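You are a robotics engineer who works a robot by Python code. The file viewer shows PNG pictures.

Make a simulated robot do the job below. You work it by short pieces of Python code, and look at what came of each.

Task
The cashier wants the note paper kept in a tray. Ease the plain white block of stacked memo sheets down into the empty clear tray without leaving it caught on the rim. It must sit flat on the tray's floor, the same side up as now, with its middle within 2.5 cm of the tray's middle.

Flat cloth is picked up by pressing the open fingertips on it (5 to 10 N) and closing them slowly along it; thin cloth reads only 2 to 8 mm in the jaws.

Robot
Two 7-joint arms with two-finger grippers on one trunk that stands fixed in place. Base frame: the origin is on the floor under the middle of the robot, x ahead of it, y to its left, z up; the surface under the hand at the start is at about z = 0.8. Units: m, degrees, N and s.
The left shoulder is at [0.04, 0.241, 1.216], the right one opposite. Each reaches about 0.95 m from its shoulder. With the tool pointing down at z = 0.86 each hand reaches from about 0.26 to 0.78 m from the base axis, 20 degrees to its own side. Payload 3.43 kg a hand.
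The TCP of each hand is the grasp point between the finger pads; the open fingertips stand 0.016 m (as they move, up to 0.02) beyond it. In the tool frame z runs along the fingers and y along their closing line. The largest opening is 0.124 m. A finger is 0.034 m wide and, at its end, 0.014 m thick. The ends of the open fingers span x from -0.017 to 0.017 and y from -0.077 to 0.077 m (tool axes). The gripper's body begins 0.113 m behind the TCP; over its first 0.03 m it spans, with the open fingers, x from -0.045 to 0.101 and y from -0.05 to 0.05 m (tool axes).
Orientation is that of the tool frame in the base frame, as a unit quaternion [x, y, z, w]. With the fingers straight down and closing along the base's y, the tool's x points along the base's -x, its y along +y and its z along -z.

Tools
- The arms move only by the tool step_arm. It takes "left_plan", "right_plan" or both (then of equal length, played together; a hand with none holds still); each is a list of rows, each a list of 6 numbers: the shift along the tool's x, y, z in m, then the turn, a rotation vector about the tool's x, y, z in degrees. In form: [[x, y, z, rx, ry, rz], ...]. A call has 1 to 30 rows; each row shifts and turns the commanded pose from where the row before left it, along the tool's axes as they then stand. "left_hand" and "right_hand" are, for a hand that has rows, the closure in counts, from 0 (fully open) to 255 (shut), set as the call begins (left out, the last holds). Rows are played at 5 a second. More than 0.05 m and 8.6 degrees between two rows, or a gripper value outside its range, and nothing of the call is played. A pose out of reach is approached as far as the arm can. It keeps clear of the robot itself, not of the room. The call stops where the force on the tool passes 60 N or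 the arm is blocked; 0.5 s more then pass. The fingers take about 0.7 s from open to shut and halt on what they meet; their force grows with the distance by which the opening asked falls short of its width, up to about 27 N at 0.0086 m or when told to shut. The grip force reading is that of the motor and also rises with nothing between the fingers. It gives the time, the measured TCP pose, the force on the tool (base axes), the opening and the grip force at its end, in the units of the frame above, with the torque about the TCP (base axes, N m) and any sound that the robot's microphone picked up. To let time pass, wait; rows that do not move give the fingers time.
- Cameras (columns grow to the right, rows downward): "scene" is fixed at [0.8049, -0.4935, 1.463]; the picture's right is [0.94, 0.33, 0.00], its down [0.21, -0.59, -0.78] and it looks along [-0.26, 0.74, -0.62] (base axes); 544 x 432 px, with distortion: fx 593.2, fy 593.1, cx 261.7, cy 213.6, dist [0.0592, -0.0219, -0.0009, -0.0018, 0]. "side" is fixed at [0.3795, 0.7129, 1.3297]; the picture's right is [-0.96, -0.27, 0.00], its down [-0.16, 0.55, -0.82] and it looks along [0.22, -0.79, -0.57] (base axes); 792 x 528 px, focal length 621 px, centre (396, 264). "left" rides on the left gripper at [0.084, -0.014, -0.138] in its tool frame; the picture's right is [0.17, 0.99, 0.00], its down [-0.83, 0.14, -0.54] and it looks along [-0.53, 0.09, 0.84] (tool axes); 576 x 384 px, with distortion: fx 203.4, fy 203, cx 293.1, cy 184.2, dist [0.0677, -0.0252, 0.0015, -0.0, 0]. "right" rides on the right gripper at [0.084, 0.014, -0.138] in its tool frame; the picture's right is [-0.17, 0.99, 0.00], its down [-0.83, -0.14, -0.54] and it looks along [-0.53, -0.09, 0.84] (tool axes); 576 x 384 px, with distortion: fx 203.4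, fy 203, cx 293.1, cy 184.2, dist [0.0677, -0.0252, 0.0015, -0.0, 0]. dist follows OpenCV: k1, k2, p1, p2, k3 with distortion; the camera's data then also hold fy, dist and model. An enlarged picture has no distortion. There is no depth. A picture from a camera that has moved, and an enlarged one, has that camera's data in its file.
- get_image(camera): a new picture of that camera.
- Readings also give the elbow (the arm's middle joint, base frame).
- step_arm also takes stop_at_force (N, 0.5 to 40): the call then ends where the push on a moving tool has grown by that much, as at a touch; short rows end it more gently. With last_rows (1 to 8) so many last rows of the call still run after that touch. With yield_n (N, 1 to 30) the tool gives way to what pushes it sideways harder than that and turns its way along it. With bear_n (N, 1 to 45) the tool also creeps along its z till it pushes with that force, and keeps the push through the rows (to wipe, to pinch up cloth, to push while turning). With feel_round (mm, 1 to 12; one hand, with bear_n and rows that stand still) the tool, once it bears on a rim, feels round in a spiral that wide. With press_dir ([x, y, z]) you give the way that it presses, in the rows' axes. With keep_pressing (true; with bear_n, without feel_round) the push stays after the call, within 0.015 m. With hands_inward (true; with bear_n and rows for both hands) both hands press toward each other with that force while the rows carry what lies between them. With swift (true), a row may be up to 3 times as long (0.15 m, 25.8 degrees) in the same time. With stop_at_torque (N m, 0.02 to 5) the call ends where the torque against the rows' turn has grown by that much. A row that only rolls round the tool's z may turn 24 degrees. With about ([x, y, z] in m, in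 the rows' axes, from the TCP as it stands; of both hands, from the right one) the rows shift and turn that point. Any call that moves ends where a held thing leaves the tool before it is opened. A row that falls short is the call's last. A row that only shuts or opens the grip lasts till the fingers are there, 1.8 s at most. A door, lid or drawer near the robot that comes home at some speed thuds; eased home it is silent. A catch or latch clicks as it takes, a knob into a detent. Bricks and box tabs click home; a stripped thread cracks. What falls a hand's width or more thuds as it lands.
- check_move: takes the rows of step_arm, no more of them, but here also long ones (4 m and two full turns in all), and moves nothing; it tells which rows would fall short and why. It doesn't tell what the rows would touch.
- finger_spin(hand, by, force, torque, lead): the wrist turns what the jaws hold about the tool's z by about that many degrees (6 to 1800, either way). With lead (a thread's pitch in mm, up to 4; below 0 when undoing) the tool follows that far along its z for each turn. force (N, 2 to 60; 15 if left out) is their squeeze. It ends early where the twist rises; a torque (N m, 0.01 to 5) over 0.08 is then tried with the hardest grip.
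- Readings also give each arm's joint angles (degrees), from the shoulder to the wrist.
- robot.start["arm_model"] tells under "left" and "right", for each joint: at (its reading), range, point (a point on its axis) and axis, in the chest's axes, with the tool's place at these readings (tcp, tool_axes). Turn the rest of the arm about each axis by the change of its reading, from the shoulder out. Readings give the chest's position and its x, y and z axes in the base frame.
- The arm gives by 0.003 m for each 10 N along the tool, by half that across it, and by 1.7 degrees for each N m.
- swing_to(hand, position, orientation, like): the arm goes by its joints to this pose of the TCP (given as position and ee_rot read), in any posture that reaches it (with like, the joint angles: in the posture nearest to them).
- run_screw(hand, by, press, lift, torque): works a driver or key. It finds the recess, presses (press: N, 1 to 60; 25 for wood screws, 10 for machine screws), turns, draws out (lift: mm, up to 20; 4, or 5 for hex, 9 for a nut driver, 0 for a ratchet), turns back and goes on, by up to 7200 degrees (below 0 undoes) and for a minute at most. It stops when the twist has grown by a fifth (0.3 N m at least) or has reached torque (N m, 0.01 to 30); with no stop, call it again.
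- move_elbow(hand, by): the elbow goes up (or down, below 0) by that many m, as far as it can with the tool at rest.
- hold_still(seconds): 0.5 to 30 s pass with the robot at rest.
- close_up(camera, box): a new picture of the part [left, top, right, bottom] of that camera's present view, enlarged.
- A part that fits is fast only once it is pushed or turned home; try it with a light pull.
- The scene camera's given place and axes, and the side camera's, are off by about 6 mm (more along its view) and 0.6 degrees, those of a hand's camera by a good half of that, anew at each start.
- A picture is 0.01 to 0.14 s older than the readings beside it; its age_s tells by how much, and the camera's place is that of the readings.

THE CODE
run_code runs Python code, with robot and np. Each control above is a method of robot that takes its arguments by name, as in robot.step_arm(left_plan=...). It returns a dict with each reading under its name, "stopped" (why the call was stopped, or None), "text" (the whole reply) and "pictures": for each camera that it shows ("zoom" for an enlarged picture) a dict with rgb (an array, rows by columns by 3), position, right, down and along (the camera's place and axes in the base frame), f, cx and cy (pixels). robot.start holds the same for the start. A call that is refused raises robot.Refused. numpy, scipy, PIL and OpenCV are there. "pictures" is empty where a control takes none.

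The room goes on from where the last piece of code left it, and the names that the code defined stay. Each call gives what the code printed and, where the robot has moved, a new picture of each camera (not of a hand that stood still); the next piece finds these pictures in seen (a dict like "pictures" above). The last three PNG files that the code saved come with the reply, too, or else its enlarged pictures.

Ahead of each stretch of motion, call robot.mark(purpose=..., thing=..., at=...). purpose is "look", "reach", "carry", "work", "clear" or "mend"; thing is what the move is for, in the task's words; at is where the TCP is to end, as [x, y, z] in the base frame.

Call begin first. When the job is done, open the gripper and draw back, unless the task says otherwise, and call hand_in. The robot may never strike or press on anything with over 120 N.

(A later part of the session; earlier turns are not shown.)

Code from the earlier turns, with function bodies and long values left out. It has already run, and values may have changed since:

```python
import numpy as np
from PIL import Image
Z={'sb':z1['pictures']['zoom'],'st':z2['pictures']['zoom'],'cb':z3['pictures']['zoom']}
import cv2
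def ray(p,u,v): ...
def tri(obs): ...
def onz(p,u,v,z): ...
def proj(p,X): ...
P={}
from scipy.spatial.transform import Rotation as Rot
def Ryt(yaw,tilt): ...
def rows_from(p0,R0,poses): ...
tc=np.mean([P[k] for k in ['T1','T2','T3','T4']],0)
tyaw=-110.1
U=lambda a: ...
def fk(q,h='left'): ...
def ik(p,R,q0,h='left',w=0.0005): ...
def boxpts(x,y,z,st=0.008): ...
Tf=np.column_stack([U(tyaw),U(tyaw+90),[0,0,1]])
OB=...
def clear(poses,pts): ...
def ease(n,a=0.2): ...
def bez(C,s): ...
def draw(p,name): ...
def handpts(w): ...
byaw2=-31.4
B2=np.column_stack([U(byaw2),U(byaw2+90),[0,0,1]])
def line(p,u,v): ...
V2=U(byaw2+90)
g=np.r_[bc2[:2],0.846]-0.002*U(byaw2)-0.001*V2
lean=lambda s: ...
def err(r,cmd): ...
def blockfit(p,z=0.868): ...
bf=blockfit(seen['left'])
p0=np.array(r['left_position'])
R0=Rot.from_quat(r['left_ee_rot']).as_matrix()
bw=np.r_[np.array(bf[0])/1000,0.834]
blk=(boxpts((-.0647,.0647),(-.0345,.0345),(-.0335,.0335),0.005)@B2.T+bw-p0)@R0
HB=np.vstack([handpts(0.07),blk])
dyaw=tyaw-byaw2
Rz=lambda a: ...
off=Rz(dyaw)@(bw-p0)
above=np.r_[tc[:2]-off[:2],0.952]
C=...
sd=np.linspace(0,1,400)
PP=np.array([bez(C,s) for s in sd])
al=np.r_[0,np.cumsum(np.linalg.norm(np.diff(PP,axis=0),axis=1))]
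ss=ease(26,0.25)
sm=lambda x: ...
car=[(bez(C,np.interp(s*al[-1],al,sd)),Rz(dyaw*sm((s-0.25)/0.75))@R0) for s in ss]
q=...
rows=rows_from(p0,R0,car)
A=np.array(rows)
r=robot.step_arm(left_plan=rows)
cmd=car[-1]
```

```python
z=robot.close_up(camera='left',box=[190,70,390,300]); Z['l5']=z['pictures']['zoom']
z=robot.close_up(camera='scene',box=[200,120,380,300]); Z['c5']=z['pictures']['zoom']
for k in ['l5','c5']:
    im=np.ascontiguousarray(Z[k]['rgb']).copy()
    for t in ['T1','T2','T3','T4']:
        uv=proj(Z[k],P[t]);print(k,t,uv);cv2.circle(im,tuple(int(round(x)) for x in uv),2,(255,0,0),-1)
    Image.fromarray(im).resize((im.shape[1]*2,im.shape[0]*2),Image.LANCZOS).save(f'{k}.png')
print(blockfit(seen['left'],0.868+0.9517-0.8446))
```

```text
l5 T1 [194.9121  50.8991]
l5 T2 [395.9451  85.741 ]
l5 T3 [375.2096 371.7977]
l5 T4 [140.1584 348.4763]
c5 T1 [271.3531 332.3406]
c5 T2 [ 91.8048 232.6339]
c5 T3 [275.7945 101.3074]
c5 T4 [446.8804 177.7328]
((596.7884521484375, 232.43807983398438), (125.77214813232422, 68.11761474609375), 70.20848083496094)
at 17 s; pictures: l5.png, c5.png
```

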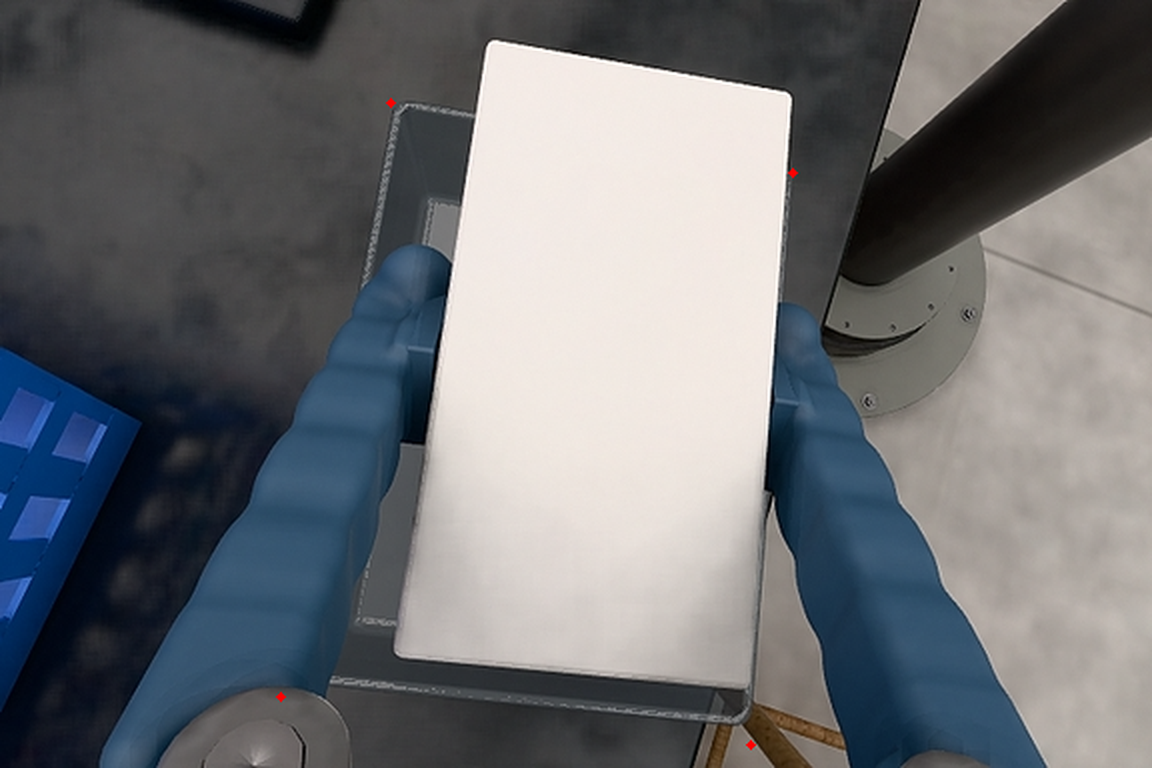

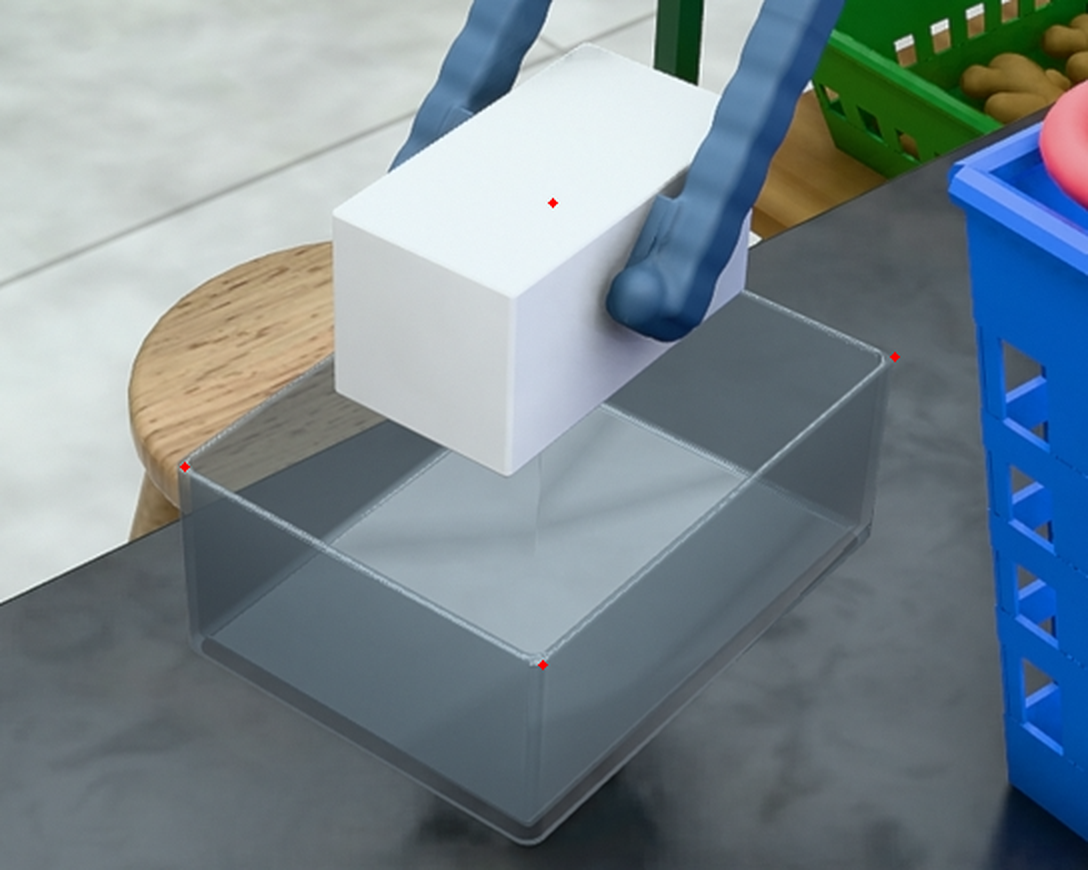

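```python
for zz in (0.8815,0.878):
    a=onz(Z['l5'],396/2,101/2,zz);b=onz(Z['l5'],750/2,725/2,zz);print(a,b,(a+b)/2,np.linalg.norm(a-b))
print(np.linalg.norm(P['T1']-P['T3']))
# block bottom corners in scene
zb=0.8005+0.9517-0.8446
c1=onz(Z['c5'],510/2,476/2,zb);c2=onz(Z['c5'],335/2,389/2,zb);c3=onz(Z['c5'],513/2,297/2,zb+0.0675);c4=onz(Z['c5'],588/2,42/2,zb+0.0675)
print(c1,c2,c3,c4,(c3+c4)/2)
print('tray in scene',(onz(Z['ct'],270,312,0.8815)+onz(Z['ct'],275,35,0.8815))/2)
```

```text
[0.6325 0.1155 0.8815] [0.5634 0.3462 0.8815] [0.5979 0.2308 0.8815] 0.24076093555254618
[0.6326 0.1134 0.878 ] [0.5625 0.3475 0.878 ] [0.5976 0.2305 0.878 ] 0.24444390440933772
0.2465509547106674
[0.6078 0.1648 0.9076] [0.5416 0.1885 0.9076] [0.6072 0.1645 0.9751] [0.5864 0.3122 0.9751] [0.5968 0.2384 0.9751]
tray in scene [0.599  0.2326 0.8815]
at 17 s; pictures: none, as the robot has not moved
```

```python
p0=np.array(r['left_position']);R0=Rot.from_quat(r['left_ee_rot']).as_matrix()
tgt=p0+[0.0,-0.003,0];tgt[2]=0.850
zs=list(np.linspace(p0[2],0.862,11)[1:])+[0.859,0.8567]+list(np.arange(0.855,0.8425,-0.001))
dn=[(np.r_[p0[:2]+(tgt[:2]-p0[:2])*min(1,(i+1)/3),z],R0) for i,z in enumerate(zs)]
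rows=rows_from(p0,R0,dn);print(len(rows))
robot.mark(purpose='carry',thing='white block of memo sheets into the clear tray',at=[float(x) for x in tgt])
r=robot.step_arm(left_plan=rows,stop_at_force=3.0)
print(r['text'])
```

```text
25
clock: 23.8
left_position: [0.6007, 0.2324, 0.8499]
left_ee_rot: [-0.533, 0.767, -0.208, -0.291]
left_contact_force: [0.1, -0.4, -1.6]
left_moment: [-0.04, 0.02, 0.03]
left_gripper_width: 0.0701
left_grasp_force: 26.2
left_joint angles: [67.9, 36.3, -76.7, 50.7, -94.2, 103.3, -134.9]
left_elbow: [0.3303, 0.4312, 1.1029]
right_position: [0.4731, -0.1362, 1.0015]
right_ee_rot: [-0.081, 0.997, 0.0, 0.0]
right_contact_force: [0.4, 0.2, 0.4]
right_moment: [0.01, 0.0, -0.01]
right_gripper_width: 0.124
right_grasp_force: 0.1
right_joint angles: [93.5, 38.5, -89.2, 111.4, 130.1, -111.9, 100.3]
right_elbow: [0.3446, -0.4462, 1.233]
left joints allow a turn about the tool's z of: [30.0, -310.0]
chest position: [0.0011, -0.0004, 1.2155]
chest axes: [[1.0, 0.0, -0.0001], [0.0, 1.0, 0.0], [0.0001, 0.0, 1.0]]
stopped in row 22 (left hand): the force on the tool changed by as much as was asked; the commanded pose now lies on the row's line, as far along as the tool got
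at 24 s; pictures: scene, left, side
```

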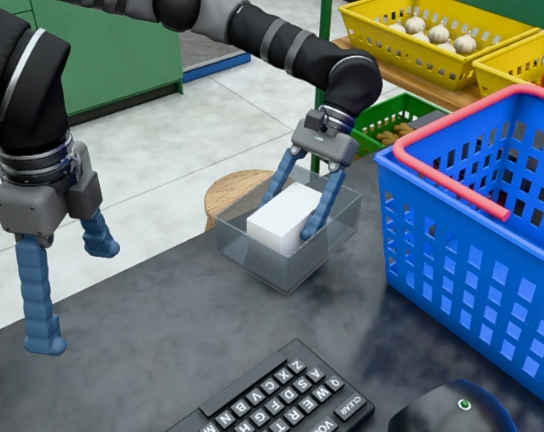

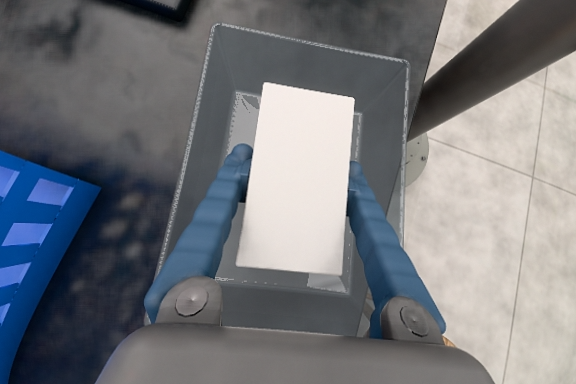

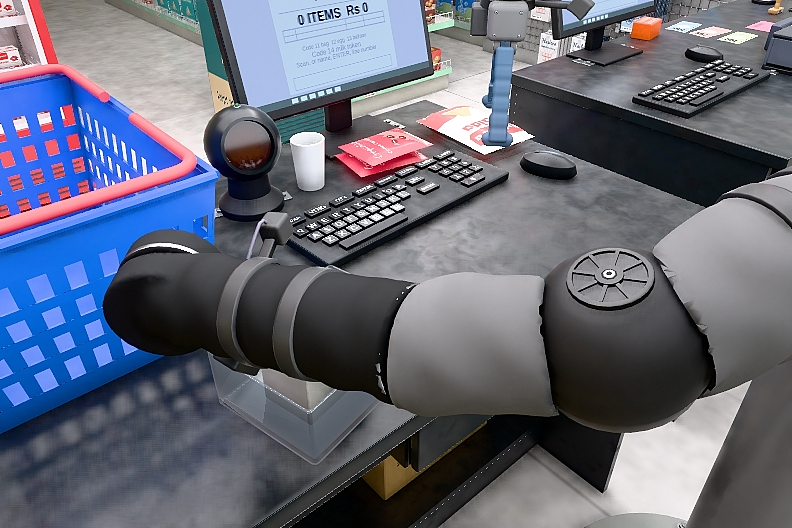

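```python
p0=np.array(r['left_position']);R0=Rot.from_quat(r['left_ee_rot']).as_matrix()
for u,v in [(214,23),(158,268),(409,60),(404,240)]:
    print(Tf.T@(onz(seen['left'],u,v,0.8815)-p0))
print(Tf.T@(np.r_[np.array(blockfit(seen['left'],0.8733)[0])/1000,0]-p0))
up=p0+[0,0,0.135]-0.02*U(tyaw)
ss=ease(9,0.3)
out=[(bez([p0,p0+[0,0,0.07],up],s),R0) for s in ss]
rows=rows_from(p0,R0,out)
print(clear(out,handpts(0.085)),robot.check_move(left_plan=rows)['text'])
robot.mark(purpose='clear',thing='white block of memo sheets',at=[float(x) for x in up])
r=robot.step_arm(left_plan=[[0]*6],left_hand=81)
print(r['left_gripper_width'],r['left_contact_force'],r['left_grasp_force'],r['stopped'])
if r['left_gripper_width']>0.08 and np.linalg.norm(r['left_contact_force'])<2.5:
    r=robot.step_arm(left_plan=rows)
    print(r['text'])
```

```text
[0.0926 0.0689 0.0316]
[-0.0643  0.0705  0.0316]
[ 0.0937 -0.0692  0.0316]
[-0.034  -0.0706  0.0316]
[ 0.0012 -0.0013 -0.8499]
{'basket': (0.073, 8), 'ball': (0.334, 2), 'tray': (0.01, 2), 'kb': (0.164, 0), 'rh': (0.305, 4)} every row is in reach
0.0841 [0.7, 0.8, 0.1] 0.1 None
clock: 26.9
left_position: [0.6068, 0.2495, 0.9863]
left_ee_rot: [-0.533, 0.767, -0.208, -0.291]
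left_contact_force: [-0.7, 0.2, 0.2]
left_moment: [0.02, -0.01, 0.01]
left_gripper_width: 0.0841
left_grasp_force: 0.1
left_joint angles: [80.2, 41.1, -78.2, 56.5, -95.2, 114.7, -132.2]
left_elbow: [0.3335, 0.4565, 1.1722]
right_position: [0.473, -0.1362, 1.0015]
right_ee_rot: [-0.081, 0.997, 0.0, 0.0]
right_contact_force: [-0.5, 0.0, -0.7]
right_moment: [0.0, 0.01, 0.01]
right_gripper_width: 0.124
right_grasp_force: 0.1
right_joint angles: [93.5, 38.5, -89.2, 111.4, 130.1, -111.9, 100.3]
right_elbow: [0.3446, -0.4462, 1.233]
left joints allow a turn about the tool's z of: [40.0, -310.0]
chest position: [0.001, -0.0004, 1.2155]
chest axes: [[1.0, 0.0, 0.0], [0.0, 1.0, 0.0], [0.0, 0.0, 1.0]]
at 27 s; pictures: scene, left, side
```

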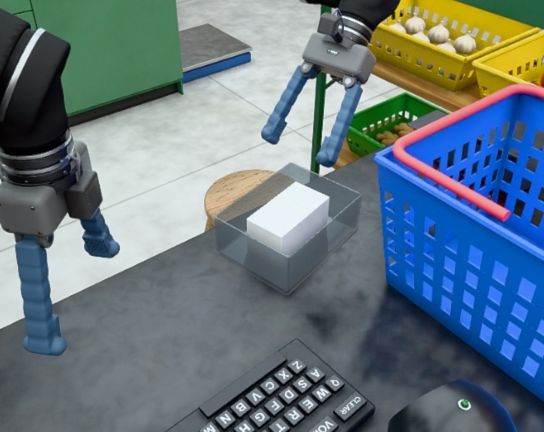

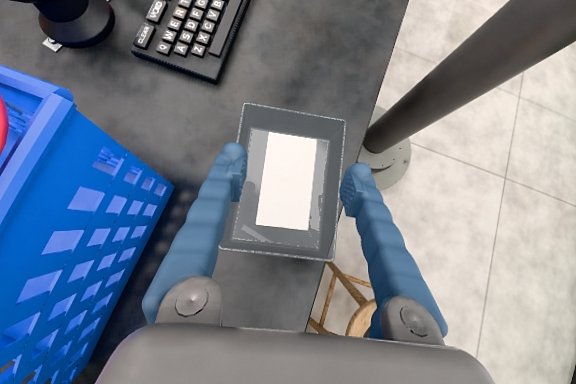

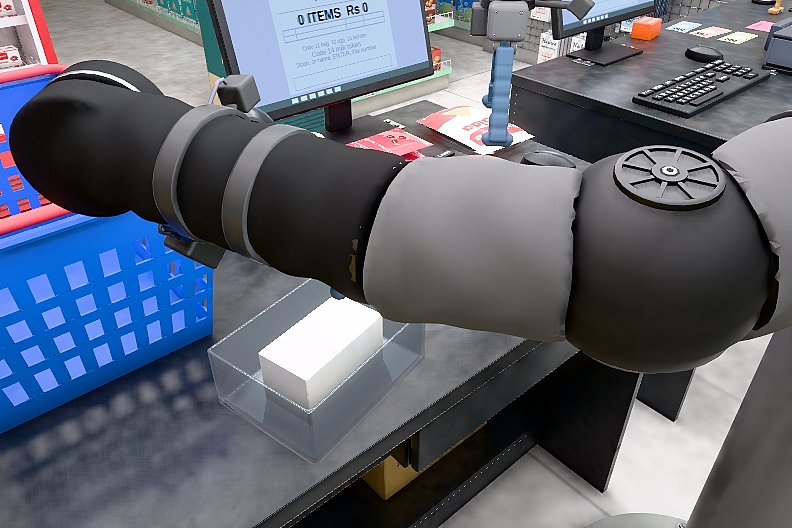

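```python
z=robot.close_up(camera='left',box=[200,90,370,275]); Z['l6']=z['pictures']['zoom']
z=robot.close_up(camera='scene',box=[200,150,380,300]); Z['c6']=z['pictures']['zoom']
z=robot.close_up(camera='side',box=[190,250,440,480]); Z['s6']=z['pictures']['zoom']
for k in ['l6','c6','s6']: Image.fromarray(Z[k]['rgb']).save(f'{k}.png')
print(blockfit(seen['left'],0.8733))
T=[onz(seen['left'],u,v,0.8815) for u,v in [(244,103),(346,120),(332,262),(218,249)]];print(np.mean(T,0))
```

```text
((598.518310546875, 231.42918395996094), (127.64566802978516, 69.57587432861328), 70.08814239501953)
[0.6001 0.2324 0.8815]
at 27 s; pictures: l6.png, c6.png, s6.png
```

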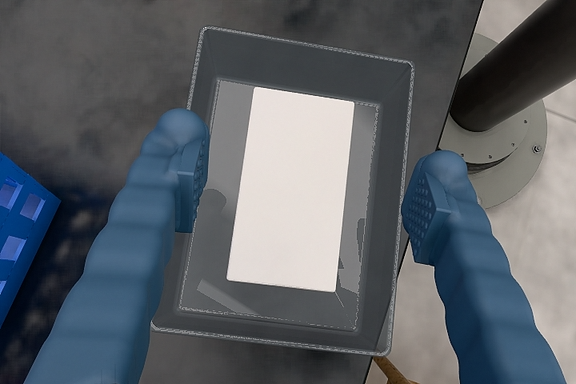

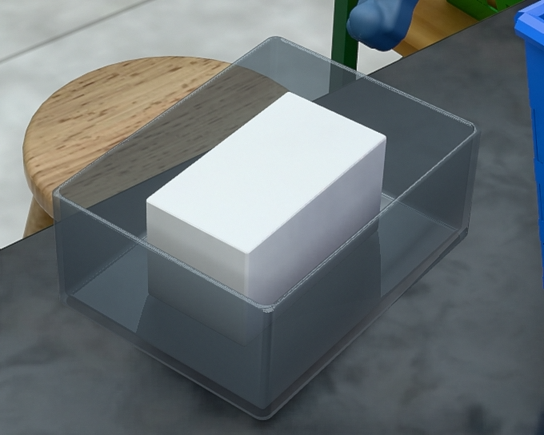

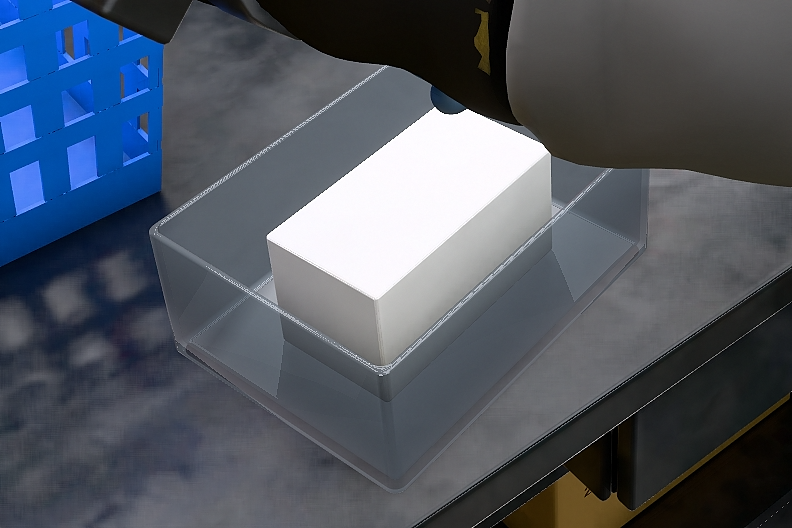

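Request:
hand_in()

```text
Handed in.
```

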